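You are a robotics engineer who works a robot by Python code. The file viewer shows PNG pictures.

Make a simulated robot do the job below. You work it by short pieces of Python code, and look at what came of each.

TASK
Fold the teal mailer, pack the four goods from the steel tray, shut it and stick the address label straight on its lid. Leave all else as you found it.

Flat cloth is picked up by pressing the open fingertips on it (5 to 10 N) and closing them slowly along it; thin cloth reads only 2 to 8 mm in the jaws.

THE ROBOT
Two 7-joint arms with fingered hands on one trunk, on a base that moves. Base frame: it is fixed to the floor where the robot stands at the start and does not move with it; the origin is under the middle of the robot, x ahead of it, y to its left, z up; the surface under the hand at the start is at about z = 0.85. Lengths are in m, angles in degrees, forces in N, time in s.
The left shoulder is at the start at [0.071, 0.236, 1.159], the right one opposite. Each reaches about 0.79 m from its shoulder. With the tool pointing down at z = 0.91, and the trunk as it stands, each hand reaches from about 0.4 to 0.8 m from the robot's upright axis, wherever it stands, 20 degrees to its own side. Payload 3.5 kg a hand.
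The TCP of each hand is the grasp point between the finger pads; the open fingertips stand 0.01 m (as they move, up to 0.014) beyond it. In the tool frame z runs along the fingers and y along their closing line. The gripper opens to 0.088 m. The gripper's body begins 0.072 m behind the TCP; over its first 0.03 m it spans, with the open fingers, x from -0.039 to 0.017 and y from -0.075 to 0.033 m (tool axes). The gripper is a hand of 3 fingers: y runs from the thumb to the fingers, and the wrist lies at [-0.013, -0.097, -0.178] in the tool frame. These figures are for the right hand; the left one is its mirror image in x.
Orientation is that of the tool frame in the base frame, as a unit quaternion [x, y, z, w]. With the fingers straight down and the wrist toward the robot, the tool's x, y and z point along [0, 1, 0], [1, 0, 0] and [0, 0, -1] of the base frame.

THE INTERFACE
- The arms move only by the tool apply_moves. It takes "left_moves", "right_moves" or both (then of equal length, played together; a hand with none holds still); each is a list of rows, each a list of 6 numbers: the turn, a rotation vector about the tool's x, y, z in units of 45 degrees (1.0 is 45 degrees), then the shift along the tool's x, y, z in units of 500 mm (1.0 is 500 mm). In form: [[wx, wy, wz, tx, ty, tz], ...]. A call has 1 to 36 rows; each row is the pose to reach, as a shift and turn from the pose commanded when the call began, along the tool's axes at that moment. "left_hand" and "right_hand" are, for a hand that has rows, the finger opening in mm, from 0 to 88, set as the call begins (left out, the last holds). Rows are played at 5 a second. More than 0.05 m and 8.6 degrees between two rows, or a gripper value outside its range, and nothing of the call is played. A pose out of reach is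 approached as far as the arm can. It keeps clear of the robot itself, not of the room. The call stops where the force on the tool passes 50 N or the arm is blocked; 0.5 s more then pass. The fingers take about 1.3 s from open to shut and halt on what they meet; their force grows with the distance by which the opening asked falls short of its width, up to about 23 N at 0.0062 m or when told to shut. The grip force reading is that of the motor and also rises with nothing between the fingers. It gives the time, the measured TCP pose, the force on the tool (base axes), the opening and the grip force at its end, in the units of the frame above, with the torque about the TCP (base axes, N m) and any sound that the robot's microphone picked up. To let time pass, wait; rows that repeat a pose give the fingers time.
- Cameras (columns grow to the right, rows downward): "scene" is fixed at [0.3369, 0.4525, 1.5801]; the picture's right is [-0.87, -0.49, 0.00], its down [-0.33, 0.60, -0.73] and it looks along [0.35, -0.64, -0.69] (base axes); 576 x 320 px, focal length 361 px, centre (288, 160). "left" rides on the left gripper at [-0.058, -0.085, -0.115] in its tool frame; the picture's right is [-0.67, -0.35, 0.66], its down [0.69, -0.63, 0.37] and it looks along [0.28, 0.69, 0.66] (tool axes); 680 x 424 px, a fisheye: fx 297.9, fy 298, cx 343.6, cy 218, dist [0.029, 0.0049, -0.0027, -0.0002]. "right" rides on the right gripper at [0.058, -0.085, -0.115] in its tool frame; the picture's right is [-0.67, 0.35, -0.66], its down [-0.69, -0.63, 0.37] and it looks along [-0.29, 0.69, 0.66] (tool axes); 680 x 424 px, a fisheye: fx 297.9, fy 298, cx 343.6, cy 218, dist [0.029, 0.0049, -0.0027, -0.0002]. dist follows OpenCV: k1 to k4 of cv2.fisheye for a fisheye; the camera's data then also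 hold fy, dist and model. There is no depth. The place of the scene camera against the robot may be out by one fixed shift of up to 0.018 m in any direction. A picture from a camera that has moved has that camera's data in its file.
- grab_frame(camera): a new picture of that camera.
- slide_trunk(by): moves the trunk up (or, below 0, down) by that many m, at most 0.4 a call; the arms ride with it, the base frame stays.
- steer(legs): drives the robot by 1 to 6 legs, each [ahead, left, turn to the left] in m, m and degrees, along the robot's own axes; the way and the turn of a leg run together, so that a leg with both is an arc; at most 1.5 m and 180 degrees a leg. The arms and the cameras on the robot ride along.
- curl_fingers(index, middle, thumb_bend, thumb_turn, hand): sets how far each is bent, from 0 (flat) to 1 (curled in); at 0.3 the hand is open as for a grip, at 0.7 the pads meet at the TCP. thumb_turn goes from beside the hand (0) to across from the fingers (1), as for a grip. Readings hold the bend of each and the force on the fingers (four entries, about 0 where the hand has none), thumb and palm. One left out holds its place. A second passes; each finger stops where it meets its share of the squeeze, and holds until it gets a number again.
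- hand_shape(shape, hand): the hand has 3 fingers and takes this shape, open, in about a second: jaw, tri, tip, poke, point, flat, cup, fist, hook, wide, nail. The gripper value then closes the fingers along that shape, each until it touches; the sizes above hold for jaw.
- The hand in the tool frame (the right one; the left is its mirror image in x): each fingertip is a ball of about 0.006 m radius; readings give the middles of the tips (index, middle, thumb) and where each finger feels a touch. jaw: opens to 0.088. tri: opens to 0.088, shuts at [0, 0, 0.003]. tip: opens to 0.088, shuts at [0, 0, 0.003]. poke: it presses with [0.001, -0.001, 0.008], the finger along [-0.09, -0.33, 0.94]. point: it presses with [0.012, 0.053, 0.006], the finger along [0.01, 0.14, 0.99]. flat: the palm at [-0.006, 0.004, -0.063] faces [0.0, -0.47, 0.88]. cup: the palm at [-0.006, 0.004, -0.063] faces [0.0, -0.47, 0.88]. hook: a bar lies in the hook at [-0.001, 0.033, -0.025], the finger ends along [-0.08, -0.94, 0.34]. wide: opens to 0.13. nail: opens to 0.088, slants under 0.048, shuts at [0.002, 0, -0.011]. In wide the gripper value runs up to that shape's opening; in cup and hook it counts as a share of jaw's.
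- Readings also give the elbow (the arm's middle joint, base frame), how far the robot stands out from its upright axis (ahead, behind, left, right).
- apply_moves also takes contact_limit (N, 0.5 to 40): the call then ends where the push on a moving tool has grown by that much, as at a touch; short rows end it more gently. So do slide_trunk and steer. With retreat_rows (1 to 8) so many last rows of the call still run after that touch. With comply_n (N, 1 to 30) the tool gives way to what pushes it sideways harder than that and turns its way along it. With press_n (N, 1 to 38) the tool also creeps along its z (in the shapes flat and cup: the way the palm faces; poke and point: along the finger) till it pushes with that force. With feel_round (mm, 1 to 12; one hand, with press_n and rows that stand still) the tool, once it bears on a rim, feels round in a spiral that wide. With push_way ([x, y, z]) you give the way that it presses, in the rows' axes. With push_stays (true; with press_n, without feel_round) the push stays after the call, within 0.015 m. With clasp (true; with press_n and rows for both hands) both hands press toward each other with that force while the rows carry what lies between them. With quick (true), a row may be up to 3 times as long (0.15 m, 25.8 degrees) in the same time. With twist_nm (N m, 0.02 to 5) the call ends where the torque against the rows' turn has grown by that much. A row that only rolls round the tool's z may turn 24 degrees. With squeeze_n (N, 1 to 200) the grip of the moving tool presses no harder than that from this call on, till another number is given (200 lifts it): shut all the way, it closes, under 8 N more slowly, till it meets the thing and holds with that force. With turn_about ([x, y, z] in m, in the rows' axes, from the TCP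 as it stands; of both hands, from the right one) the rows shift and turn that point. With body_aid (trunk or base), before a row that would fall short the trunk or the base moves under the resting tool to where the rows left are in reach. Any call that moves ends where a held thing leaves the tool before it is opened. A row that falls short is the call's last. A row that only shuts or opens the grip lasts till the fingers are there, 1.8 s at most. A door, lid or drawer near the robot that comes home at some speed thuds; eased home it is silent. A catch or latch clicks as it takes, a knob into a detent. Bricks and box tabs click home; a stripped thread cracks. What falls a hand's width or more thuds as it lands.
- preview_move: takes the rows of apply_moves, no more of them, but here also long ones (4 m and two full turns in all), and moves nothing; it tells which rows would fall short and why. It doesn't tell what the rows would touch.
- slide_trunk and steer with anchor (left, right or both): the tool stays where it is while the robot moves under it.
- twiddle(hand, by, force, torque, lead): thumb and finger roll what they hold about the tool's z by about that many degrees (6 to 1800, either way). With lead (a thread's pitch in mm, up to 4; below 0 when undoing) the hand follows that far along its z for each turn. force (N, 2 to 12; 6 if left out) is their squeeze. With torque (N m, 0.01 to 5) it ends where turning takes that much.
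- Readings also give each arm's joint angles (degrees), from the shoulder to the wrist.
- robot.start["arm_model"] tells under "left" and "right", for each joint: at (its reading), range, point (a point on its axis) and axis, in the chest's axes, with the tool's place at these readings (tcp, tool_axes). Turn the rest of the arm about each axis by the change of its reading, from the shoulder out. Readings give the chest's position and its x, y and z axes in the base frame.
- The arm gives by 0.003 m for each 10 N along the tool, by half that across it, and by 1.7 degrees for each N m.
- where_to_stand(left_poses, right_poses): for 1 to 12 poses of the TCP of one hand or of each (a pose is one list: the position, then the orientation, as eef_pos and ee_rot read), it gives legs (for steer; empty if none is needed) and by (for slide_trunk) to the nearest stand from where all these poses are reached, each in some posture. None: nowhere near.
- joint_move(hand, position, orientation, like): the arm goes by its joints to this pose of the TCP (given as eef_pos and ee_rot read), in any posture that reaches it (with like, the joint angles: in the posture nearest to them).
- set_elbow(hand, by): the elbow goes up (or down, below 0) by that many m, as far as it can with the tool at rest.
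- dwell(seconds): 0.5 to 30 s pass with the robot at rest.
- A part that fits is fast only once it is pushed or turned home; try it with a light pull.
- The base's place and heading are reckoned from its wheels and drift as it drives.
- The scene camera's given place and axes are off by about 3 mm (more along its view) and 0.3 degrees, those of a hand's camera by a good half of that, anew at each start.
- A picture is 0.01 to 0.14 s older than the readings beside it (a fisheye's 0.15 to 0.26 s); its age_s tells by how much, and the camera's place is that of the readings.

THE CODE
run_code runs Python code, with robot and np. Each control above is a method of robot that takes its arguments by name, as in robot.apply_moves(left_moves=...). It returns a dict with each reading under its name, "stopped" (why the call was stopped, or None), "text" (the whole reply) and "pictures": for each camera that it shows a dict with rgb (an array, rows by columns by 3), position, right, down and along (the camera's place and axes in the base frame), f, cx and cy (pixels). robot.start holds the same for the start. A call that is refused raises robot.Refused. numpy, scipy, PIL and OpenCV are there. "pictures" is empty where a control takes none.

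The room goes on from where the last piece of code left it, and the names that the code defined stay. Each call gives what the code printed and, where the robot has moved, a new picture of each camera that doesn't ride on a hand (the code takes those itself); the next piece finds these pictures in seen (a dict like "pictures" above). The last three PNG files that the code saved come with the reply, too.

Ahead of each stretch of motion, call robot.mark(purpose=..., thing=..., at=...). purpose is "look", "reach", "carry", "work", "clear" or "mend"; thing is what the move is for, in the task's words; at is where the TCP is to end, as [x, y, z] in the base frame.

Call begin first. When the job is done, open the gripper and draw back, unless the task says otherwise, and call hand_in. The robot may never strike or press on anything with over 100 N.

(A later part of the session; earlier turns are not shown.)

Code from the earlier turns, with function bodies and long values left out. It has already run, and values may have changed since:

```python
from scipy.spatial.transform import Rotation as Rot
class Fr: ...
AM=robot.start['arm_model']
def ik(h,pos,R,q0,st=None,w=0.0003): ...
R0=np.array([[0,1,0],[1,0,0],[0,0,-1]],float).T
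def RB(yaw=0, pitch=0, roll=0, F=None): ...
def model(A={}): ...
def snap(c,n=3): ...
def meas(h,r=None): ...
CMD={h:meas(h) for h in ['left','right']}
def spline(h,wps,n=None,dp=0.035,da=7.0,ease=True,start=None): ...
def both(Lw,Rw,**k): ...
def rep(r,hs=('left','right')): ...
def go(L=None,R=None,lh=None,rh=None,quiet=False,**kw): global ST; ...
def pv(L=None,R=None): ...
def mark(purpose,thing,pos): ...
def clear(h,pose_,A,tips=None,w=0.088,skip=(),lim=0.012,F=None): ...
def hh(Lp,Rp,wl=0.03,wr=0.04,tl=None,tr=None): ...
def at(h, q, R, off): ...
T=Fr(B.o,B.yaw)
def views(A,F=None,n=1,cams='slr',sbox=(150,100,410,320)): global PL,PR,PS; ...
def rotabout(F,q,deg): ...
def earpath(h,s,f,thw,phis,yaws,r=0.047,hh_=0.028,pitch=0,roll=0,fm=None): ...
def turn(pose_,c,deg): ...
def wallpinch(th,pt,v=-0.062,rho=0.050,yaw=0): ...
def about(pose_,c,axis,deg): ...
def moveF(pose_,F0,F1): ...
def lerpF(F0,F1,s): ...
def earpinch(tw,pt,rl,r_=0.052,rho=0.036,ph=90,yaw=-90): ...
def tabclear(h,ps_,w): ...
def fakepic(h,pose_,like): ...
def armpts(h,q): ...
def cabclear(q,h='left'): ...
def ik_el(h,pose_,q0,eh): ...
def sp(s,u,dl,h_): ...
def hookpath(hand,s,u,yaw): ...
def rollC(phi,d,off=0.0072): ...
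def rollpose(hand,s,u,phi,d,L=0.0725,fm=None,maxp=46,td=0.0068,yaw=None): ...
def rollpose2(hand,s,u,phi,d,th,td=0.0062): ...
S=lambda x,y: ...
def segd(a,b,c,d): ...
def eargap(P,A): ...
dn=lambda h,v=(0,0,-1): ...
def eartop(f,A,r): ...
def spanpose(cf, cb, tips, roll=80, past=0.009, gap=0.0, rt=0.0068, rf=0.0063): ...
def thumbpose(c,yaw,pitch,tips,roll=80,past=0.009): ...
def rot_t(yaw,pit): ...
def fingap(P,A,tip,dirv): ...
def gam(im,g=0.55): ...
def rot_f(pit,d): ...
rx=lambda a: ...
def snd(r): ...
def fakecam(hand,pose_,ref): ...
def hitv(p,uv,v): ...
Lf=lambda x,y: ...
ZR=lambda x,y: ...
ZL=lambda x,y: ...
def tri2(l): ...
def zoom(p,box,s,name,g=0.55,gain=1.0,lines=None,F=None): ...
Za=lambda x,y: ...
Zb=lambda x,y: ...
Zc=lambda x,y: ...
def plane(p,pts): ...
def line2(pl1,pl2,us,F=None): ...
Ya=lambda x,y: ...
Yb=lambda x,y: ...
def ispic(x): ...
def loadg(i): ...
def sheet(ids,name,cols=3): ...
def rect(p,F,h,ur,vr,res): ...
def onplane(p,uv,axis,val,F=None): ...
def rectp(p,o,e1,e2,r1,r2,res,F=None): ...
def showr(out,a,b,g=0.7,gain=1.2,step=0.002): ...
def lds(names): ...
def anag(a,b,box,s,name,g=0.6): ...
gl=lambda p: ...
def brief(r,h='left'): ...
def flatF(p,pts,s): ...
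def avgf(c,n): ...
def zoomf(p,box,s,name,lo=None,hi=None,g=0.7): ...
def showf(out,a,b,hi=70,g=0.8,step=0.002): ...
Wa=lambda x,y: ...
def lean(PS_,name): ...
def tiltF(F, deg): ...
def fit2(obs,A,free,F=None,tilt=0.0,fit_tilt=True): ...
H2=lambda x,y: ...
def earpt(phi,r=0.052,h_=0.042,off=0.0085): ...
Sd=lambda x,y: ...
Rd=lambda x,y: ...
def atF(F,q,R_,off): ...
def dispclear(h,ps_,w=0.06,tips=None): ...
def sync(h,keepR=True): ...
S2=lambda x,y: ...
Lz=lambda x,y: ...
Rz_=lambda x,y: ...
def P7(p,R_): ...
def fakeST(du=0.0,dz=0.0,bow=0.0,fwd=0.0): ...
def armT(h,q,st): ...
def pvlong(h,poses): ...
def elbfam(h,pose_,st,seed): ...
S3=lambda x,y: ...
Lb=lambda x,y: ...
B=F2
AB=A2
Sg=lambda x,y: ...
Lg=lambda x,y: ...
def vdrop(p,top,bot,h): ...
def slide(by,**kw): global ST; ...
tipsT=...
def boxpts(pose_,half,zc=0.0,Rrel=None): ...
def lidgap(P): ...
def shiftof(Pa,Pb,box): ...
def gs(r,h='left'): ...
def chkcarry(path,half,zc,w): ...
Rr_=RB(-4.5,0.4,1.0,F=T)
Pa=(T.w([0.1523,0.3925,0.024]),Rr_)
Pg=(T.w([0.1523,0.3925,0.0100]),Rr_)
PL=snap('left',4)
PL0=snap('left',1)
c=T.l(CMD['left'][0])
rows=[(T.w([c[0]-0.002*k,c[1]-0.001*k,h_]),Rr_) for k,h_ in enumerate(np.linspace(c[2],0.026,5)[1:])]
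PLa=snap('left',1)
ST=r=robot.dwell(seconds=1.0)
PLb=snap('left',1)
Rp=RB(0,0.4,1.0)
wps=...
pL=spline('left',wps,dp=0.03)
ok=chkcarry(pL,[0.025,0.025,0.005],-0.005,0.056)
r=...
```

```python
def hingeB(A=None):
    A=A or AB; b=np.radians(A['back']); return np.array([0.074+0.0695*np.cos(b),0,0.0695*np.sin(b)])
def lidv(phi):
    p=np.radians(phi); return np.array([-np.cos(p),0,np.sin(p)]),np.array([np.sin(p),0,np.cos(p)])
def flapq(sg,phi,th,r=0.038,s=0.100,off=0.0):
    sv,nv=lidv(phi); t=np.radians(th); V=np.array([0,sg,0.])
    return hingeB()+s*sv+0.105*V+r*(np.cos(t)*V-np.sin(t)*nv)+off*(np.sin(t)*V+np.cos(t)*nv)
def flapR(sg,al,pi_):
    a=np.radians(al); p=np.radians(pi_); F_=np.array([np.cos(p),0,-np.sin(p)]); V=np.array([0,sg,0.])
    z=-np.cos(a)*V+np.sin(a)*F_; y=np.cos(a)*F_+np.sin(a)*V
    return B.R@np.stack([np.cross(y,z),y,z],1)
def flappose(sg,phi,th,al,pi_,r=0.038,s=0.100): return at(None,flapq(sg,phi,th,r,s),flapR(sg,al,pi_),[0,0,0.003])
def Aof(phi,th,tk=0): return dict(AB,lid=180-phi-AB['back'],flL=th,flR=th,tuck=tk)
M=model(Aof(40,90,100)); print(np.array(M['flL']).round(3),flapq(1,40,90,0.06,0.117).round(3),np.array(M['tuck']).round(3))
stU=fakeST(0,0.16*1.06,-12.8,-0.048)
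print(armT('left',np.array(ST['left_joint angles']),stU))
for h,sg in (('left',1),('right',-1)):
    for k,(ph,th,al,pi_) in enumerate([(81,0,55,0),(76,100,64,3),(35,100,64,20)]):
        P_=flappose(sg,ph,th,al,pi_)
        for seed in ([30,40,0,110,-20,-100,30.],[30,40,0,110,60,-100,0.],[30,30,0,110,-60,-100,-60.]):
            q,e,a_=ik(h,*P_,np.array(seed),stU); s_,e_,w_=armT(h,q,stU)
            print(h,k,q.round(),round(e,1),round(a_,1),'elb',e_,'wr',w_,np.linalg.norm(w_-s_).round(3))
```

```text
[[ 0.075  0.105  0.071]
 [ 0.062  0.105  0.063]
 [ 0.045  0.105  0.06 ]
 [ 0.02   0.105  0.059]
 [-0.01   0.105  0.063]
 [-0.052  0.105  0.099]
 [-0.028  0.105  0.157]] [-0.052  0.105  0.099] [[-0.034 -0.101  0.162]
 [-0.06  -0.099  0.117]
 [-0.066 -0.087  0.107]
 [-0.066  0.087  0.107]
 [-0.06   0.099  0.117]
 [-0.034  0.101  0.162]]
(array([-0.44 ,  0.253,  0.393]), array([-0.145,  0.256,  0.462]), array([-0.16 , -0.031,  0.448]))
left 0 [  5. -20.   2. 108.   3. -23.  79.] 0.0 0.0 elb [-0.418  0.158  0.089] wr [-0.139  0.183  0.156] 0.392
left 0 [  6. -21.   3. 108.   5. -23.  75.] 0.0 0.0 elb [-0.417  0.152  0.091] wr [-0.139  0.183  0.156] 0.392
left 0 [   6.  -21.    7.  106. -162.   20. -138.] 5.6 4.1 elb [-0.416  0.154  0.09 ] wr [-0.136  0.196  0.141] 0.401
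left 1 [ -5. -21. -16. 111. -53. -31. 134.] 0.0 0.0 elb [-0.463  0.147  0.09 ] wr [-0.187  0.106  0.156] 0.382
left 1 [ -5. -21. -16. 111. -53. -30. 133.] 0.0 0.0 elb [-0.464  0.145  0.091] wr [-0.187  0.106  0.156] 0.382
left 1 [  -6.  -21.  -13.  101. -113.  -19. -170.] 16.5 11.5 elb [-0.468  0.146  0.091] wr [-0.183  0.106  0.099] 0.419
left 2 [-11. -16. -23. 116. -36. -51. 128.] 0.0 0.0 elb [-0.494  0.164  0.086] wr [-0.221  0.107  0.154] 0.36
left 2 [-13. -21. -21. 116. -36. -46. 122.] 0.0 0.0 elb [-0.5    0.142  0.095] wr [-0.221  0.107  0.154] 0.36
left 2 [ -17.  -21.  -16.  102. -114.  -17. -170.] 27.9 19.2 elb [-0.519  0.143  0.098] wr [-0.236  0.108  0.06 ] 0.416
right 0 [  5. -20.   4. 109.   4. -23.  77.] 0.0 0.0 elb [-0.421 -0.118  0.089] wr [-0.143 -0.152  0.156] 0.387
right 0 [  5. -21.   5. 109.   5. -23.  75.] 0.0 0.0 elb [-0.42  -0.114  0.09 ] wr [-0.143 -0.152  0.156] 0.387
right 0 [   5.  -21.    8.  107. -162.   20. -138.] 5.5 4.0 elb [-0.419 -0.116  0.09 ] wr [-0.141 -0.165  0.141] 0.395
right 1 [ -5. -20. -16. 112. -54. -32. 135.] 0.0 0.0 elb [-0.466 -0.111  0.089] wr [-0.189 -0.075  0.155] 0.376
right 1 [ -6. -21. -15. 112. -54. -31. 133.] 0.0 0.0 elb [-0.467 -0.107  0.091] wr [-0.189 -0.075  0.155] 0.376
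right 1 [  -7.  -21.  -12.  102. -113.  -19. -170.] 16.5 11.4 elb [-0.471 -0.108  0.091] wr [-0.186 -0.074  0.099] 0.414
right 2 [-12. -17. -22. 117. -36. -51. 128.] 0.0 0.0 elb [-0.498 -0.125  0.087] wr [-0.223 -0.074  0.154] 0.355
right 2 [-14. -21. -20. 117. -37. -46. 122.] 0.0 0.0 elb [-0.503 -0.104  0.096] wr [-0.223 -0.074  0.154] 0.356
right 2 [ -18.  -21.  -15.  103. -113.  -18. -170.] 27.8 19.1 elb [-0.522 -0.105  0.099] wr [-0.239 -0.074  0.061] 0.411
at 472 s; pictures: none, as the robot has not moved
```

```python
rng=np.random.default_rng(0)
def allsol(h,P_,st,n=40):
    m=AM[h]; lo,hi=np.array(m['range']).T; out=[]
    for _ in range(n):
        q0=np.r_[rng.uniform(-20,90),rng.uniform(-10,80),rng.uniform(-70,50),rng.uniform(60,120),rng.uniform(-150,150,3)]
        q,e,a_=ik(h,*P_,q0,st)
        if e<0.3 and a_<0.3: out.append(q)
    out.sort(key=lambda q:q[1]); return out
for k,(ph,th,al,pi_) in enumerate([(81,0,55,0),(76,100,64,3),(35,100,64,20)]):
    print('--',k)
    for q in allsol('left',flappose(1,ph,th,al,pi_),stU,30): print(q.round(),armT('left',q,stU)[1])
```

```text
-- 0
[  6. -21.   3. 108.   5. -23.  75.] [-0.417  0.152  0.091]
[  6. -21.   3. 108.   5. -23.  75.] [-0.417  0.152  0.091]
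[  6. -21.   3. 108.   5. -23.  75.] [-0.417  0.152  0.091]
[  5. -18.   1. 108.  -0. -23.  83.] [-0.417  0.164  0.087]
[  5. -18.   1. 108.  -1. -23.  85.] [-0.417  0.166  0.086]
[  5. -15.  -1. 108.  -7. -24.  92.] [-0.417  0.178  0.082]
[  5. -13.  -3. 108. 157.  24. -94.] [-0.416  0.188  0.08 ]
[  6.  -8.  -7. 108. -19. -27. 114.] [-0.413  0.214  0.075]
[  6.  -5.  -9. 108. -23. -28. 121.] [-0.411  0.228  0.074]
[  7.  -0. -12. 108. -27. -31. 131.] [-0.406  0.25   0.073]
[  8.   2. -14. 108. 134.  33. -61.] [-0.403  0.262  0.073]
[  8.   2. -14. 108. -29. -33. 136.] [-0.403  0.262  0.073]
[  8.   4. -16. 108. 132.  35. -58.] [-0.4    0.273  0.074]
[ 16.  22. -31. 109. -32. -52. 170.] [-0.361  0.356  0.1  ]
[ 20.  29. -38. 109. 119.  59. -31.] [-0.34   0.385  0.121]
[ 22.  32. -41. 109. 118.  62. -29.] [-0.331  0.395  0.13 ]
[  25.   35.  -45.  109.  -26.  -66. -170.] [-0.319  0.407  0.144]
[  25.   35.  -45.  109.  -26.  -66. -170.] [-0.319  0.407  0.144]
[  30.   40.  -52.  109.  -23.  -72. -162.] [-0.3    0.42   0.165]
[  31.   40.  -53.  109.  -23.  -73. -161.] [-0.298  0.422  0.168]
[  32.   41.  -54.  109.  -22.  -74. -160.] [-0.295  0.424  0.172]
[ 32.  41. -55. 109. 117.  75. -21.] [-0.292  0.425  0.175]
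[ 35.  43. -59. 110. 117.  78. -19.] [-0.282  0.43   0.188]
[ 42.  47. -68. 110. 117.  84. -15.] [-0.26   0.436  0.217]
[  46.   48.  -73.  110.  -12.  -87. -142.] [-0.248  0.437  0.232]
-- 1
[ -5. -21. -16. 111. -53. -30. 133.] [-0.464  0.145  0.091]
[ -5. -21. -16. 111. 111.  30. -63.] [-0.464  0.145  0.091]
[ -5. -21. -16. 111. 111.  30. -63.] [-0.464  0.145  0.091]
[ -5. -21. -16. 111. 111.  30. -63.] [-0.464  0.145  0.091]
[ -4. -18. -18. 111. -53. -34. 137.] [-0.461  0.158  0.086]
[ -2. -15. -20. 111. -53. -38. 142.] [-0.456  0.174  0.081]
[ -2. -13. -21. 111. -53. -39. 143.] [-0.454  0.18   0.079]
[  2.  -5. -26. 111. 105.  49. -53.] [-0.436  0.222  0.071]
[  6.   2. -30. 111. -45. -58. 161.] [-0.418  0.255  0.071]
[  7.   5. -32. 111. 103.  61. -49.] [-0.41   0.267  0.072]
[  7.   5. -33. 111. -43. -62. 165.] [-0.408  0.269  0.072]
[  8.   6. -33. 112. -43. -63. 166.] [-0.405  0.274  0.073]
[  9.   7. -34. 112. 103.  64. -48.] [-0.402  0.278  0.074]
[ 10.   9. -36. 112. -40. -68. 170.] [-0.393  0.29   0.077]
[ 10.  10. -36. 112. -40. -68. 170.] [-0.393  0.29   0.077]
[ 10.  10. -36. 112. -40. -68. 170.] [-0.393  0.29   0.077]
[ 14.  14. -40. 112. 103.  74. -45.] [-0.375  0.312  0.084]
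[ 15.  16. -42. 112. 103.  77. -45.] [-0.366  0.32   0.088]
[ 15.  16. -42. 112. 103.  77. -45.] [-0.366  0.321  0.088]
[ 21.  22. -49. 112. 103.  86. -42.] [-0.337  0.346  0.106]
[ 30.  29. -58. 113. 103.  98. -39.] [-0.298  0.371  0.136]
[ 33.  31. -62. 113. 103. 102. -38.] [-0.284  0.377  0.148]
[  40.   34.  -70.  113.   -5. -110. -145.] [-0.257  0.384  0.175]
[  48.   37.  -78.  113.    4. -118. -134.] [-0.23   0.386  0.206]
-- 2
[-13. -21. -21. 116. -36. -46. 122.] [-0.5    0.142  0.095]
[-13. -21. -21. 116. -36. -46. 122.] [-0.5    0.142  0.095]
[-13. -21. -21. 116. -36. -46. 122.] [-0.5    0.142  0.095]
[-13. -21. -21. 116. -36. -46. 122.] [-0.5    0.142  0.095]
[-13. -21. -21. 116. -36. -46. 122.] [-0.5    0.142  0.095]
[-13. -21. -21. 116. -36. -46. 122.] [-0.5    0.142  0.095]
[-13. -21. -21. 116. -36. -46. 122.] [-0.5    0.142  0.095]
[-13. -21. -21. 116. -36. -46. 122.] [-0.5    0.142  0.095]
[-13. -21. -21. 116. -36. -46. 122.] [-0.5    0.142  0.095]
[ -5.  -6. -28. 117. 114.  62. -71.] [-0.474  0.216  0.072]
[ -5.  -5. -29. 117. 113.  63. -71.] [-0.472  0.22   0.071]
[ -1.   1. -32. 117. -29. -70. 151.] [-0.455  0.25   0.068]
[ -0.   3. -33. 117. -28. -72. 154.] [-0.449  0.259  0.068]
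[  2.   5. -35. 117. -27. -75. 157.] [-0.441  0.271  0.069]
[  2.   6. -36. 117. 111.  76. -64.] [-0.437  0.277  0.069]
[  8.  14. -41. 117. 111.  85. -60.] [-0.408  0.31   0.077]
[ 19.  25. -53. 118. 111. 100. -53.] [-0.348  0.36   0.106]
[  24.   29.  -58.  118.   -2. -106. -164.] [-0.325  0.373  0.122]
[ 25.  29. -59. 118. 111. 107. -50.] [-0.321  0.375  0.125]
[  27.   30.  -61.  118.    0. -108. -160.] [-0.315  0.377  0.129]
[  28.   31.  -62.  118.    1. -109. -159.] [-0.311  0.379  0.133]
[  29.   31.  -63.  118.    3. -110. -157.] [-0.304  0.381  0.138]
[ 31.  32. -65. 118. 112. 112. -47.] [-0.297  0.384  0.143]
[ 31.  32. -65. 118. 112. 112. -47.] [-0.295  0.384  0.145]
[  32.   33.  -67.  118.    7. -113. -152.] [-0.29   0.386  0.149]
[  33.   33.  -68.  118.    8. -114. -150.] [-0.286  0.387  0.152]
[  40.   36.  -74.  118.   15. -119. -141.] [-0.26   0.391  0.177]
[  47.   37.  -82.  119.   22. -124. -131.] [-0.234  0.39   0.203]
at 472 s; pictures: none, as the robot has not moved
```

```python
def topR(sg,phi,yaw,lean=0,out=0):
    # hand points along -s of the lid; yaw about s (left: negative), lean away from the lid, out = wrist tilted outward
    R_=Rot.from_euler('y',-(90-phi+lean),degrees=True).as_matrix()@Rot.from_euler('x',-sg*out,degrees=True).as_matrix()@Rot.from_euler('z',-sg*yaw,degrees=True).as_matrix()@R0
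    return B.R@R_
def toppose(sg,phi,th,yaw,lean=0,out=0,r=0.042,s=0.100): return at(None,flapq(sg,phi,th,r,s),topR(sg,phi,yaw,lean,out),[0,0,0.003])
print((B.R.T@topR(1,81,90,10,10)).round(2))
qs=np.array([76,40,-60,80,120,-80,-30.])
for yaw in (115,125,135,145):
    for lean,out in ((0,0),(0,12),(10,12),(20,12),(10,22)):
        P_=toppose(1,81,0,yaw,lean,out); q,e,a_=ik('left',*P_,qs,stU)
        print(yaw,lean,out,q.round(),round(e,1),round(a_,1),armT('left',q,stU)[1],clear('left',P_,Aof(81,0),w=0.06,lim=0.008))
```

```text
[[ 0.95 -0.06  0.32]
 [ 0.   -0.98 -0.17]
 [ 0.33  0.16 -0.93]]
115 0 0 [  73.   42.  -56.   63.  140. -100.  -55.] 0.0 0.0 [-0.166  0.375  0.339] {'lid/f1a': -1, 'lid/f1b': 0, 'lid/f1tip': 2, 'tuck/f1a': 0, 'tuck/f1b': 1, 'flL/f1a': 3, 'flL/f1b': 1, 'flL/f1tip': 1}
115 0 12 [  67.   41.  -47.   60.  145. -102.  -63.] 0.0 0.0 [-0.174  0.382  0.313] {'lid/f1a': 6, 'lid/f1b': 2, 'lid/f1tip': 3, 'tuck/f1a': 7, 'tuck/f1b': 6, 'flL/f1b': 1, 'flL/f1tip': 1}
115 10 12 [ 62.  44. -43.  72. 134. -93. -67.] 0.0 0.0 [-0.191  0.405  0.298] {'lid/f1b': 7, 'lid/f1tip': 4, 'flL/f1b': 6, 'flL/f1tip': 2}
115 20 12 [ 57.  47. -41.  82. 125. -83. -72.] 0.0 0.0 [-0.209  0.425  0.287] {'lid/f1tip': 5, 'flL/f1tip': 3}
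115 10 22 [ 58.  41. -35.  68. 141. -97. -74.] 0.0 0.0 [-0.197  0.4    0.276] {'lid/f1tip': 6, 'flL/f1b': 7, 'flL/f1tip': 3}
125 0 0 [  75.   38.  -56.   57.  144. -110.  -60.] 0.0 0.0 [-0.157  0.354  0.341] {'lid/f1a': 6, 'lid/f1b': 7, 'tuck/f1a': 7, 'flL/f1b': 8, 'flL/f1tip': 7}
125 0 12 [  71.   38.  -50.   55.  149. -110.  -68.] 0.0 0.0 [-0.165  0.364  0.323] {'flL/f1tip': 7}
125 10 12 [ 66.  43. -47.  68. 139. -99. -73.] 0.0 0.0 [-0.181  0.394  0.311] {}
125 20 12 [ 61.  47. -45.  79. 129. -89. -77.] 0.0 0.0 [-0.198  0.417  0.301] {}
125 10 22 [  62.   41.  -40.   64.  145. -103.  -80.] 0.0 0.0 [-0.186  0.392  0.293] {}
135 0 0 [  78.   35.  -59.   51.  148. -118.  -66.] 0.0 0.0 [-0.15   0.334  0.35 ] {}
135 0 12 [  74.   36.  -53.   49.  154. -118.  -74.] 0.0 0.0 [-0.156  0.347  0.334] {}
135 10 12 [  69.   41.  -49.   65.  141. -106.  -78.] 0.0 0.0 [-0.172  0.381  0.321] {}
135 20 12 [ 64.  45. -47.  77. 131. -96. -82.] 0.0 0.0 [-0.188  0.406  0.31 ] {}
135 10 22 [  65.   40.  -42.   60.  147. -110.  -85.] 0.0 0.0 [-0.177  0.38   0.302] {}
145 0 0 [  81.   32.  -63.   45.  153. -125.  -72.] 0.0 0.0 [-0.144  0.313  0.359] {}
145 0 12 [  77.   33.  -55.   44.  156. -126.  -79.] 0.0 0.0 [-0.149  0.328  0.342] {}
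145 10 12 [  72.   40.  -53.   61.  144. -112.  -84.] 0.0 0.0 [-0.164  0.368  0.333] {}
145 20 12 [  67.   44.  -49.   75.  132. -102.  -86.] 0.0 0.0 [-0.18   0.395  0.318] {}
145 10 22 [  68.   38.  -44.   58.  148. -116.  -90.] 0.0 0.0 [-0.169  0.369  0.311] {}
at 472 s; pictures: none, as the robot has not moved
```

```python
P0=(B.w([-0.002,-0.057,0.0245]),CMD['left'][1])
P1=(B.w([-0.006,-0.055,0.042]),CMD['left'][1]); P2=(B.w([-0.022,-0.045,0.058]),RB(-6,0,1))
for dz in (0,0.05,0.10,0.16):
    x=(P2[0]+[0,0,dz],P2[1]); print(clear('left',x,AB,w=0.064,lim=0.012),hh(x,meas('right'),0.064,0.036))
mark('clear','red packet',P2[0]+[0,0,0.16])
r=go(L=[P0,P0,P0,P1,P2],lh=64,quiet=True); gs(r)
if not r['stopped'] and max(r['left_finger forces'])<1:
    r=slide(0.16,anchor='right')
    CMD['left']=(CMD['left'][0]+np.array([0,0,0.16]),CMD['left'][1]); sync('left'); sync('right')
    views(AB,n=4)
```

```text
{'front/thb': 8, 'front/thtip': 10} (88, 'cam', 'f0a')
{} (79, 'cam', 'f0a')
{} (88, 'cam', 'f0a')
{} (111, 'cam', 'palm')
473.7 None 0.0669 0.1 [0.1, 0.0, 0.1, 0.1, 0.1, 0.0] [0.2, 0.2, 0.4] touch None tips [[-0.0052, 0.0378, 0.0043], [0.0084, 0.0381, 0.0021], [-0.0002, -0.0389, 0.0032]]
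left moved [-0.002 -0.     0.158] 0.2 [101.  30. -83. 100.  89. -93. 118.] (array([-0.449,  0.251,  0.389]), array([-0.151,  0.271,  0.441]), array([-0.118, -0.011,  0.394]))
right moved [-0.    -0.    -0.002] 0.1 [ 27.  58.  -8. 115. 115. -86. -21.] (array([-0.459, -0.222,  0.37 ]), array([-0.336, -0.464,  0.236]), array([-0.11 , -0.328,  0.349]))
None chest [-0.506  0.016  0.37 ] bow 4.0 [-0.298, 0.156]
left true cmd - my cmd [-0.4 -0.  -1.8] meas rot err [-0.2  0.1 -0.2]
right true cmd - my cmd [ 0.2 -0.6  0.3] meas rot err [-0.1 -0.2 -0.3]
at 477 s; pictures: scene, a.png, b.png, c.png
```

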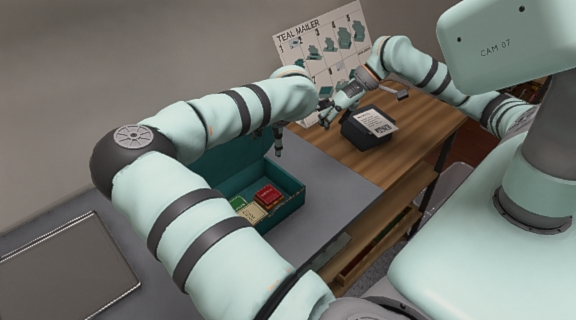

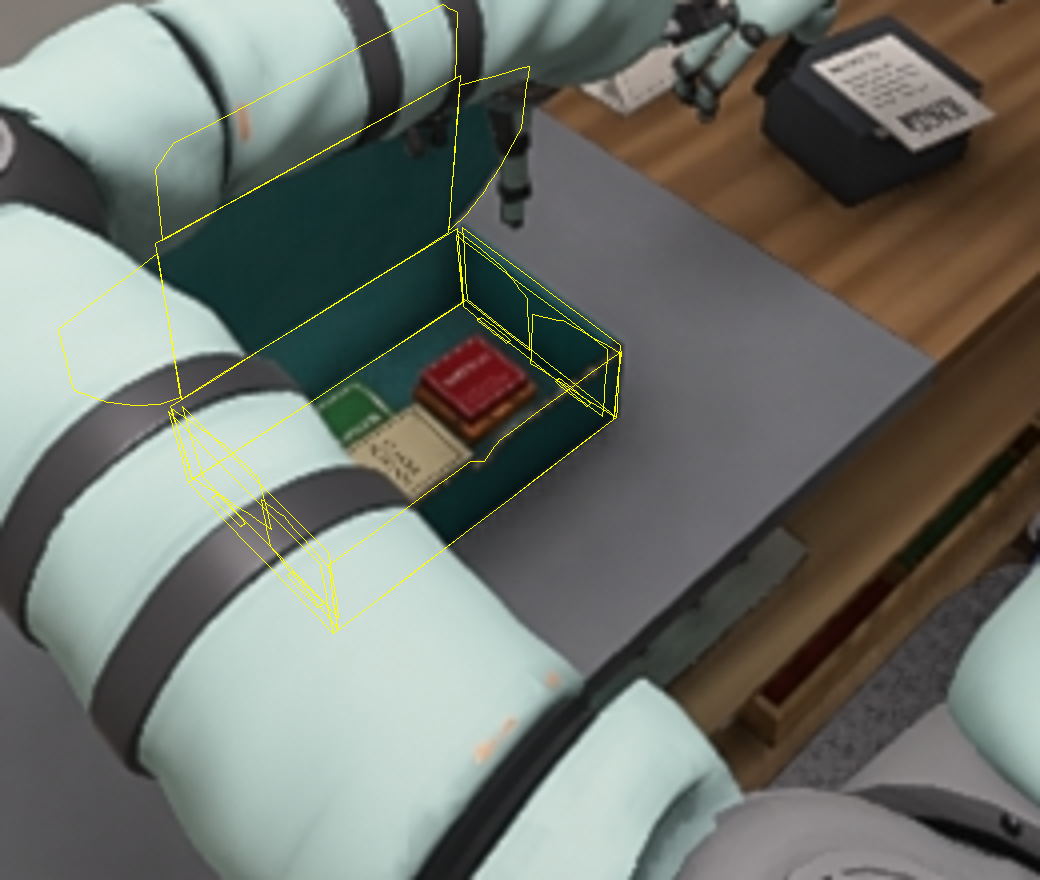

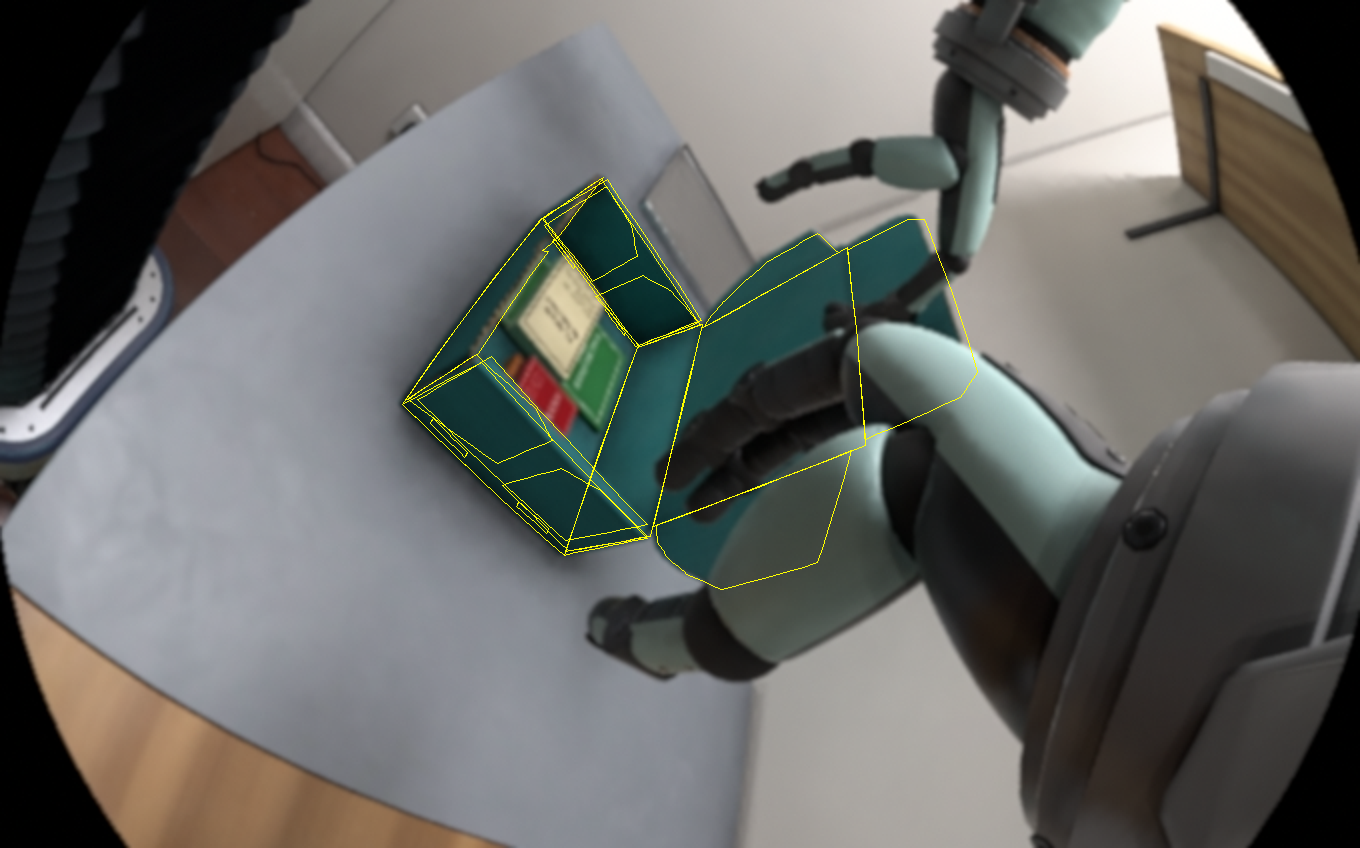

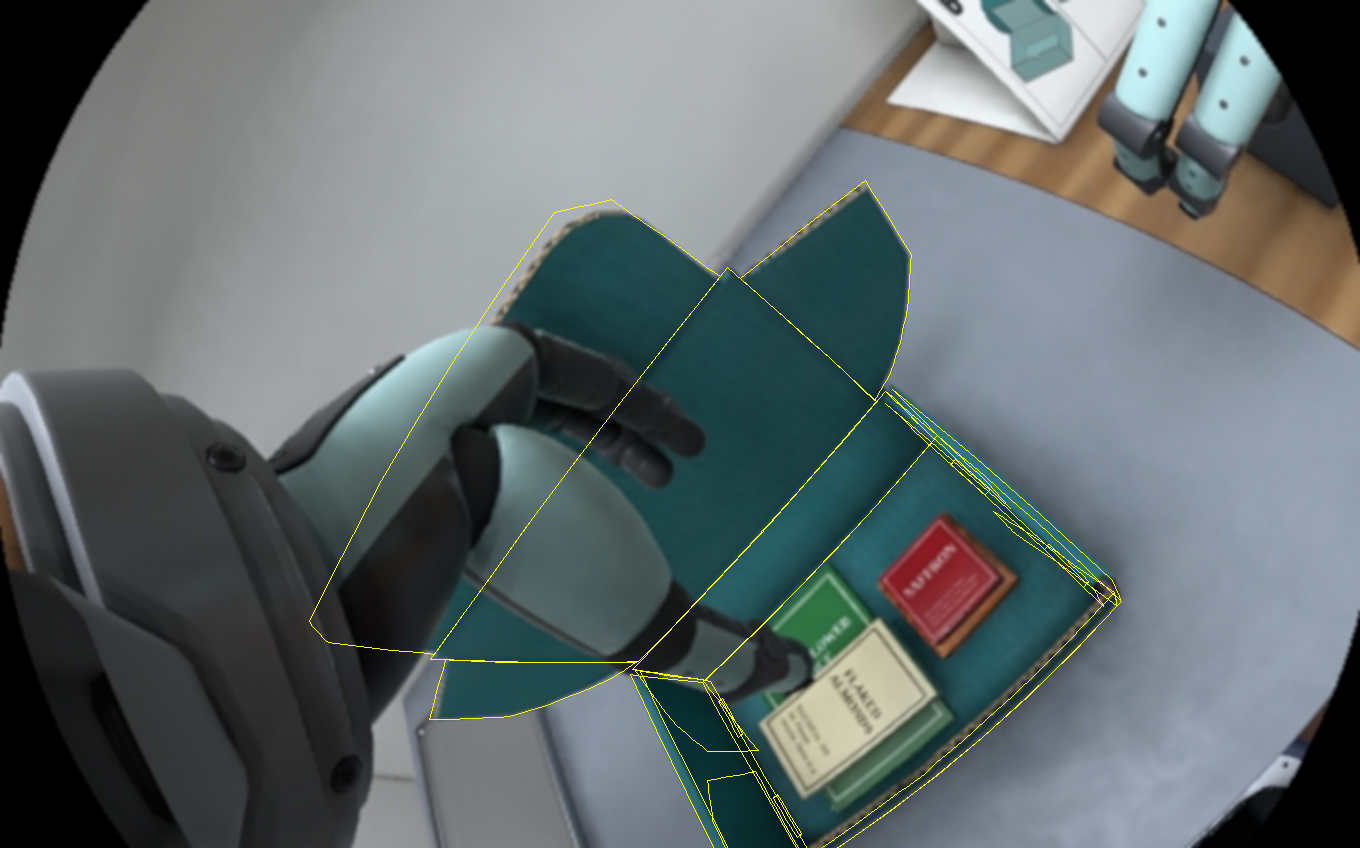

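```python
PH0=180-AB['back']-AB['lid']; print(PH0)
LE,OU=10,6
def tp(sg,ph,th,yaw,s=0.100,r=0.042): return toppose(sg,ph,th,yaw,LE,OU,r=r,s=s)
def approach(h,sg):
    pre=tp(sg,PH0,0,142,s=0.142,r=0.044)
    if h=='left': w=[(B.w([-0.035,0.045,0.222]),RB(-48,0,6)),(B.w([-0.01,0.135,0.226]),RB(-105,2,15)),pre]
    else: w=[(B.w([0.0,-0.20,0.215]),RB(112,5,-18)),pre]
    return w
pL,pR=both(approach('left',1),approach('right',-1)); print(len(pL))
seq=[(PH0,0,142,0.120,0.05),(PH0,0,142,0.100,0.05),(PH0-1,18,142,0.1,0.015),(PH0-2,34,140,0.1,0.003),(78,55,122,0.1,0.003),(77,76,102,0.1,0.003),(76,95,84,0.1,0.003),(62,96,84,0.1,0.003),(48,95,85,0.1,0.003),(33,94,86,0.1,0.003)]
for h,sg,path in (('left',1,pL),('right',-1,pR)):
    q=np.array(ST[h+'_joint angles'],float)
    for i,x in enumerate(path):
        q,e,a_=ik(h,*x,q,ST); cl=clear(h,x,AB,w=0.055,lim=0.012)
        if cl or e>0.5: print(h,i,cl,e)
    print(h,q.round(),armT(h,q,ST)[1])
    for ph,th,yaw,s_,w_ in seq:
        x=tp(sg,ph,th,yaw,s_); q,e,a_=ik(h,*x,q,ST); s0,e0,w0=armT(h,q,ST)
        print(' ',round(ph),th,q.round(),round(e,1),e0,np.linalg.norm(w0-s0).round(2),{k:v for k,v in clear(h,x,Aof(ph,th),w=w_,lim=0.008).items() if not (k.startswith('fl') and w_<0.02)})
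print(min(hh(a,b,0.055,0.055) for a,b in zip(pL,pR)), hh(tp(1,33,94,86),tp(-1,33,94,86),0.04,0.04))
pv(L=pL,R=pR);
```

```text
81.32654537716142
24
left [  81.   43.  -58.   62.  148. -113.  -75.] [-0.168  0.365  0.368]
  81 0 [  79.   41.  -58.   60.  145. -111.  -78.] 0.0 [-0.167  0.36   0.356] 0.54 {}
  81 0 [  78.   40.  -58.   59.  143. -110.  -80.] 0.0 [-0.167  0.356  0.346] 0.54 {}
  80 18 [  76.   43.  -58.   67.  141. -107.  -78.] 0.0 [-0.175  0.373  0.341] 0.52 {}
  79 34 [  73.   45.  -57.   73.  138. -102.  -76.] 0.0 [-0.182  0.386  0.336] 0.51 {}
  78 55 [ 67.  50. -53.  85. 130. -85. -65.] 0.0 [-0.202  0.417  0.32 ] 0.47 {}
  77 76 [ 61.  53. -51.  96. 116. -67. -49.] 0.0 [-0.223  0.439  0.304] 0.44 {}
  76 95 [ 56.  54. -49. 104.  97. -55. -27.] 0.0 [-0.237  0.449  0.286] 0.41 {}
  62 96 [ 43.  53. -44. 115.  73. -48. -26.] 0.0 [-0.275  0.461  0.242] 0.37 {}
  48 95 [ 30.  49. -40. 120.  51. -40. -33.] 0.0 [-0.321  0.46   0.193] 0.35 {}
  33 94 [ 18.  44. -39. 118.  32. -25. -47.] 0.0 [-0.372  0.447  0.15 ] 0.35 {}
right [  71.   36.  -34.   65.  140. -132.  -60.] [-0.171 -0.32   0.316]
  81 0 [  69.   35.  -33.   63.  136. -130.  -63.] 0.0 [-0.172 -0.315  0.303] 0.53 {}
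  81 0 [  67.   33.  -32.   62.  133. -129.  -66.] 0.0 [-0.173 -0.31   0.293] 0.53 {}
  80 18 [  64.   35.  -32.   69.  132. -127.  -63.] 0.0 [-0.182 -0.323  0.282] 0.52 {}
  79 34 [  61.   36.  -31.   75.  130. -125.  -60.] 0.0 [-0.19  -0.332  0.271] 0.5 {}
  78 55 [  53.   37.  -25.   87.  120. -111.  -50.] 0.0 [-0.214 -0.349  0.239] 0.47 {}
  77 76 [ 45.  35. -20.  97. 106. -99. -37.] 0.0 [-0.241 -0.354  0.204] 0.43 {}
  76 95 [ 38.  31. -17. 105.  91. -90. -24.] 0.0 [-0.263 -0.346  0.174] 0.4 {}
  62 96 [ 26.  28. -15. 116.  76. -80. -36.] 0.0 [-0.317 -0.343  0.131] 0.36 {}
  48 95 [ 15.  25. -16. 120.  64. -65. -55.] 0.0 [-0.376 -0.336  0.102] 0.34 {}
  33 94 [  6.  25. -20. 118.  56. -41. -80.] 0.0 [-0.428 -0.338  0.091] 0.35 {}
(123, 'cam', 'palm') (117, 'f0a', 'f0a')
preview: every row is in reach
left fingertips at the last pose, as now bent (base frame): [[0.759, 0.121, 1.053], [0.763, 0.108, 1.058], [0.831, 0.144, 1.07]]
right fingertips at the last pose, as now bent (base frame): [[0.691, -0.137, 1.056], [0.701, -0.128, 1.06], [0.721, -0.173, 1.068]]
at 477 s; pictures: scene
```

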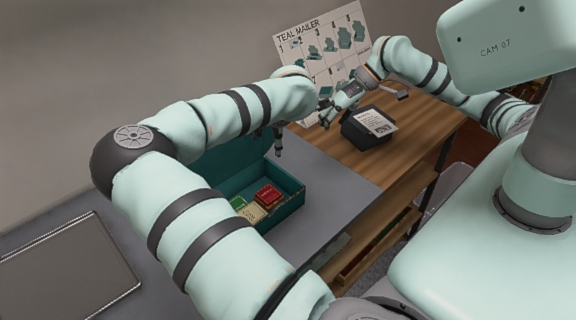

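```python
mark('reach','teal mailer lid side flaps',tp(1,PH0,0,142)[0])
r=go(L=pL,R=pR,lh=56,rh=56,quiet=True); rep(r); snd(r)
views(AB,n=4)
```

```text
L tcp [0.0553 0.1494 0.2132] err [1.3 0.1 0.5] F [-0.6 -0.6  0.4] w 0.0583 g 0.1 ff [0.1, 0.1, 0.0, 0.0, 0.0, 0.1] 
   tips [[0.0278, 0.1319, 0.2016], [0.0345, 0.1213, 0.2059], [0.0816, 0.1712, 0.2165]] q [82, 43, -59, 63, 148, -112, -76] elb [-0.18  0.35  0.37]
R tcp [ 0.0527 -0.1468  0.2129] err [-1.2  2.6  0.2] F [-0.3  0.9  0.6] w 0.0534 g 0.1 ff [0.0, 0.0, 0.0, 0.1, 0.1, 0.0] 
   tips [[0.0244, -0.1294, 0.2021], [0.0322, -0.1186, 0.2057], [0.08, -0.1675, 0.2176]] q [71, 38, -35, 66, 141, -130, -60] elb [-0.17 -0.34  0.32]
t 482.4 | left joints allow a turn about the tool's z of: [150.0, -90.0] | right joints allow a turn about the tool's z of: [220.0, -150.0]
at 482 s; pictures: scene, a.png, b.png, c.png
```

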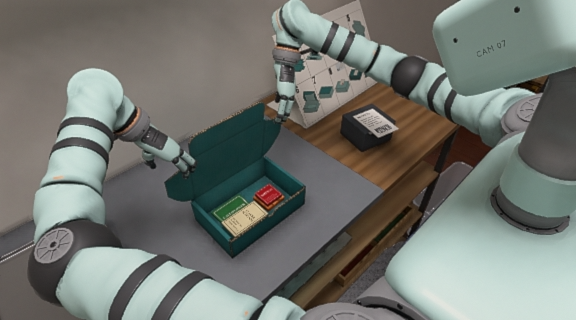

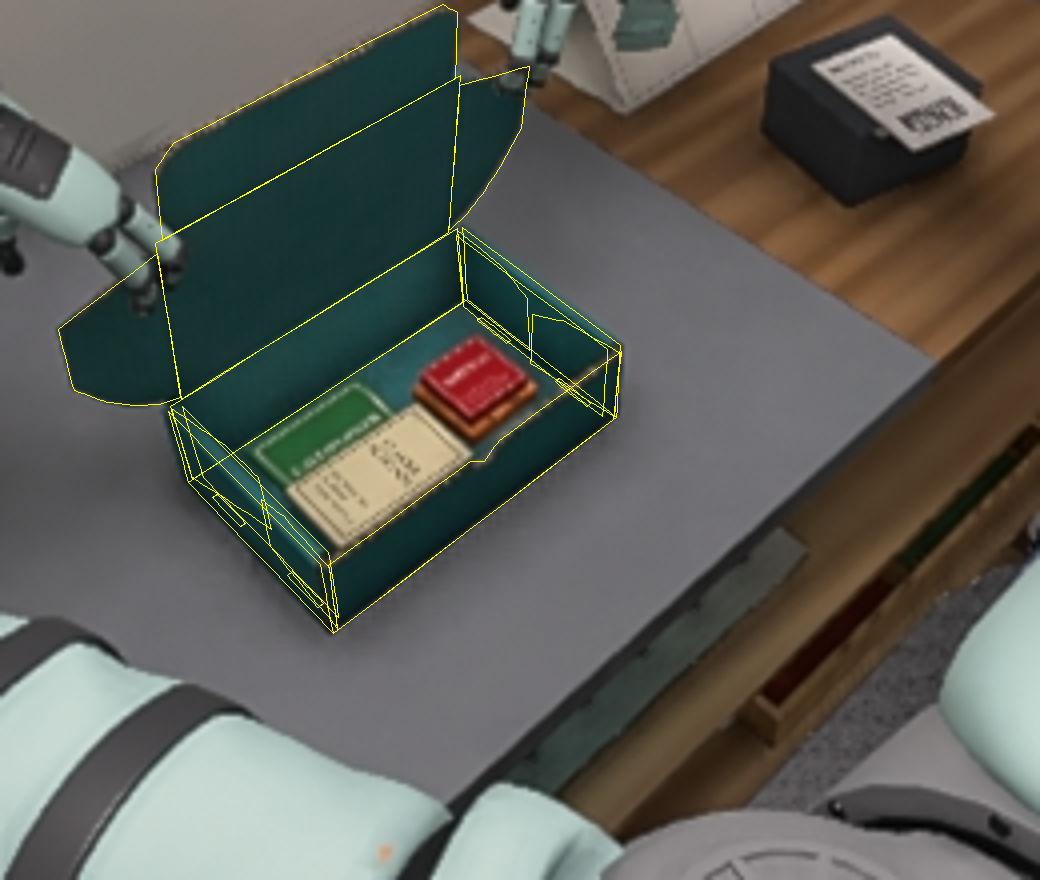

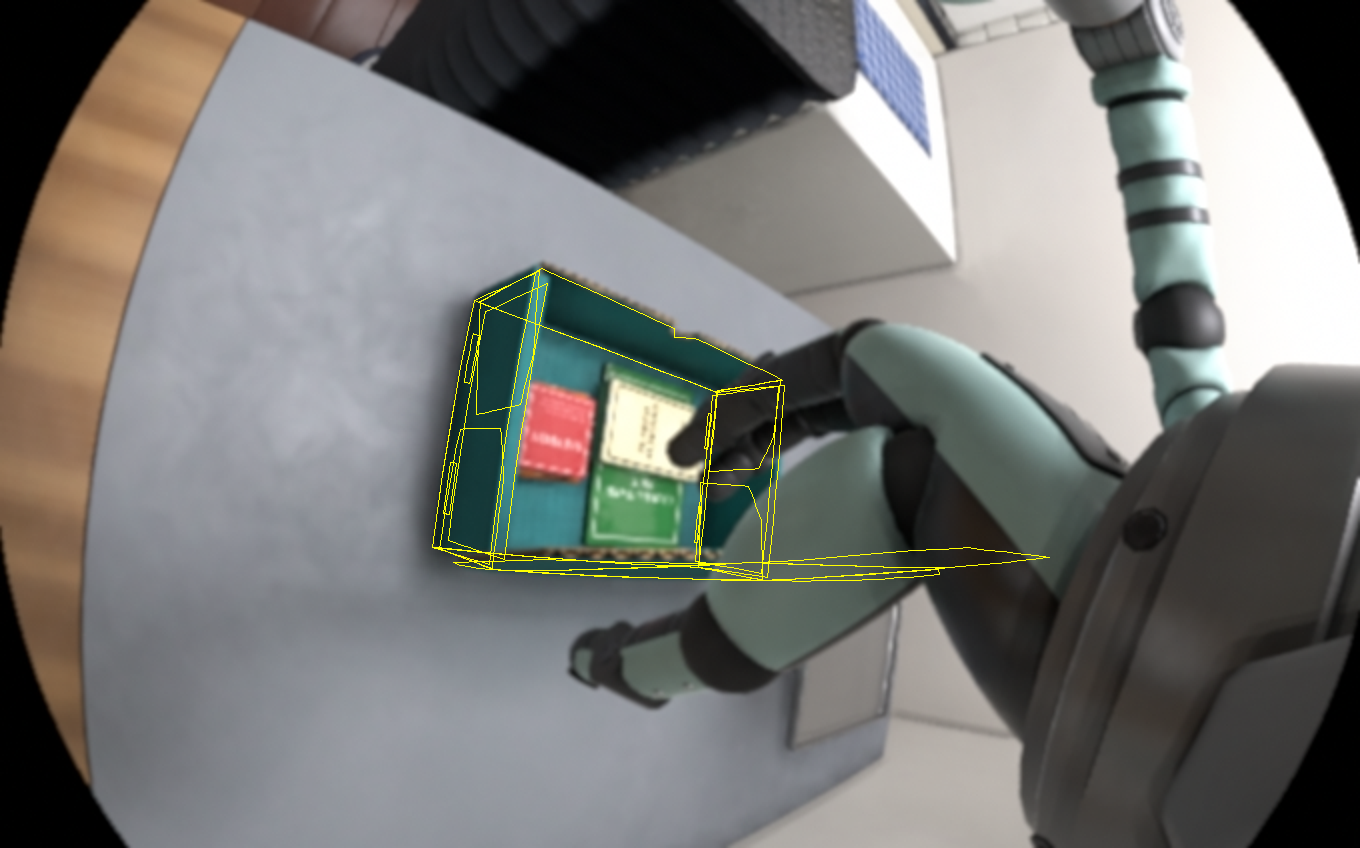

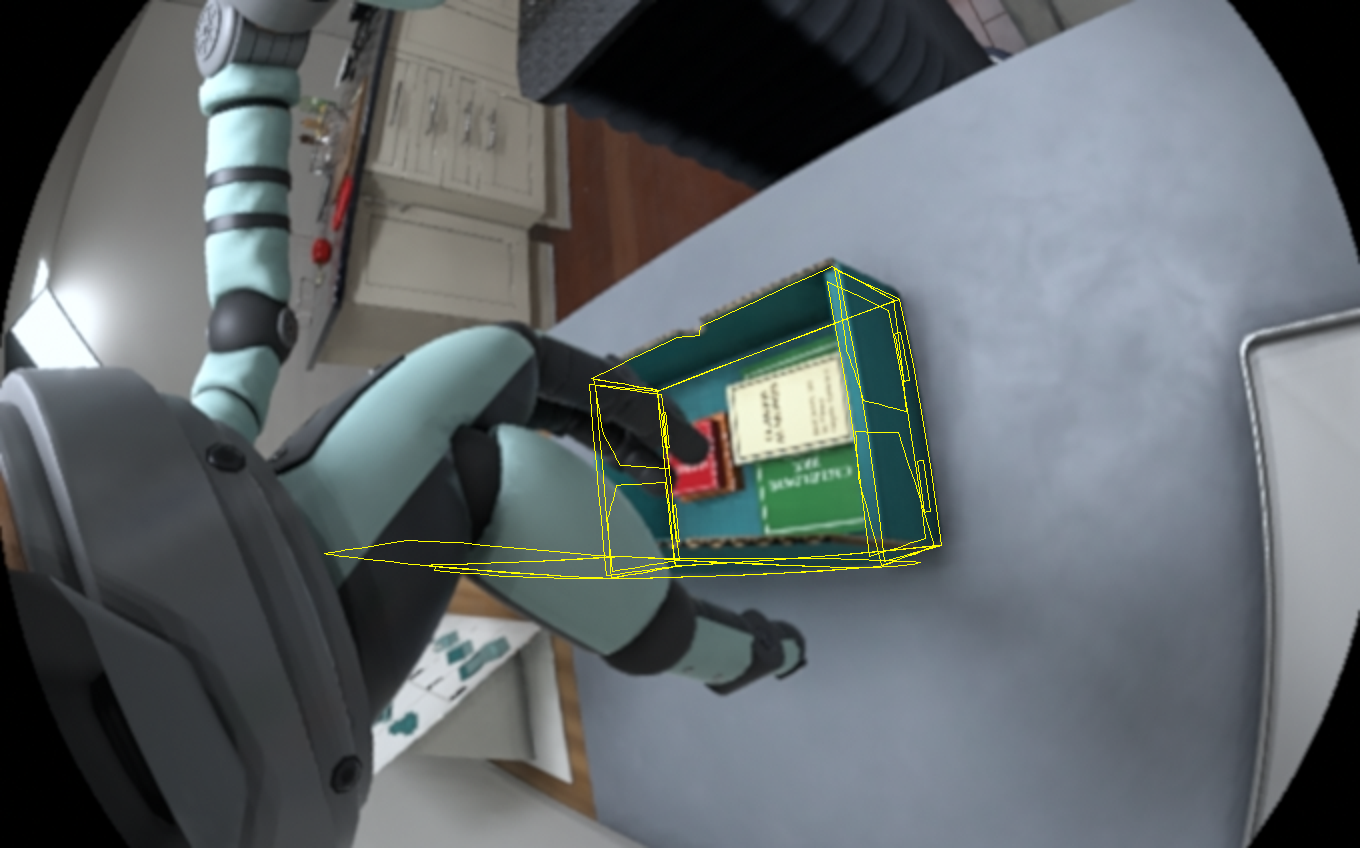

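```python
PH0=79; AB['lid']=180-PH0-AB['back']
mark('reach','teal mailer lid side flaps',tp(1,PH0,0,142)[0])
L_,R_=both([tp(1,PH0,0,142)],[tp(-1,PH0,0,142)],dp=0.016)
r=go(L=L_,R=R_,lh=44,rh=44,quiet=True); gs(r); gs(r,'right')
if not r['stopped'] and max(r['left_finger forces']+r['right_finger forces'])<3:
    sq=[(79,2,142),(79,8,142),(78.5,16,141),(78,25,139),(78,34,137),(78,42,133),(78,48,129)]
    mark('work','teal mailer lid side flaps: fold them in',tp(1,78,48,129)[0])
    r=go(L=[tp(1,*x) for x in sq],R=[tp(-1,*x) for x in sq],lh=0,rh=0,squeeze_n=10,quiet=True); gs(r); gs(r,'right'); rep(r)
    AB.update(Aof(78,48))
views(AB,n=2)
```

```text
483.9 None 0.0439 0.0 [0.0, 0.0, 0.1, 0.1, 0.1, 0.0] [-0.2, -1.1, 0.3] touch None tips [[-0.0058, 0.0282, 0.0039], [0.0094, 0.0283, 0.0027], [0.0009, -0.029, 0.0017]]
483.9 None 0.0444 0.0 [0.0, 0.0, 0.0, 0.0, 0.0, 0.0] [0.2, -0.5, -0.5] touch None tips [[0.0049, 0.0283, 0.0024], [-0.0089, 0.0278, 0.0028], [0.0, -0.0287, 0.0023]]
485.7 None 0.0092 6.5 [0.2, 2.1, 0.0, 0.1, 2.9, 0.0] [0.7, 1.4, 0.4] touch [None, [0.0114, 0.0075, 0.0039], [-0.0032, -0.0111, 0.0017]] tips [[-0.0044, 0.0007, 0.0019], [0.0091, 0.011, 0.0028], [-0.0001, -0.0139, 0.0016]]
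485.7 None 0.0103 7.3 [0.1, 1.1, 0.0, 0.1, 1.3, 0.1] [-0.5, -0.8, 0.5] touch [None, [-0.0126, 0.0032, 0.004], [0.0027, -0.019, 0.0029]] tips [[0.005, 0.0039, 0.0039], [-0.0088, 0.0066, 0.0045], [-0.0013, -0.0217, 0.0037]]
L tcp [0.0236 0.1347 0.1655] err [-0.3  1.3  1.9] F [0.3 1.5 0.4] w 0.0092 g 6.5 ff [0.2, 2.1, 0.0, 0.1, 2.9, 0.0] 
   tips [[0.0208, 0.1367, 0.1621], [0.0242, 0.1202, 0.1643], [0.0326, 0.1453, 0.1663]] q [71, 50, -57, 82, 133, -89, -70] elb [-0.2   0.39  0.34]
R tcp [ 0.0235 -0.1311  0.1648] err [-0.4  2.3  1.2] F [-0.2 -0.9  0.5] w 0.0103 g 7.3 ff [0.1, 1.1, 0.0, 0.1, 1.3, 0.1] 
   tips [[0.0191, -0.1309, 0.1588], [0.0272, -0.12, 0.1626], [0.0392, -0.1466, 0.1654]] q [56, 37, -28, 84, 124, -116, -54] elb [-0.21 -0.36  0.25]
t 485.7 | left_touch: [-, [0.0114, 0.0075, 0.0039], [-0.0032, -0.0111, 0.0017]] | right_touch: [-, [-0.0126, 0.0032, 0.004], [0.0027, -0.019, 0.0029]] | left joints allow a turn about the tool's z of: [170.0, -210.0] | right joints allow a turn about the tool's z of: [160.0, -170.0]
at 486 s; pictures: scene, a.png, b.png, c.png
```

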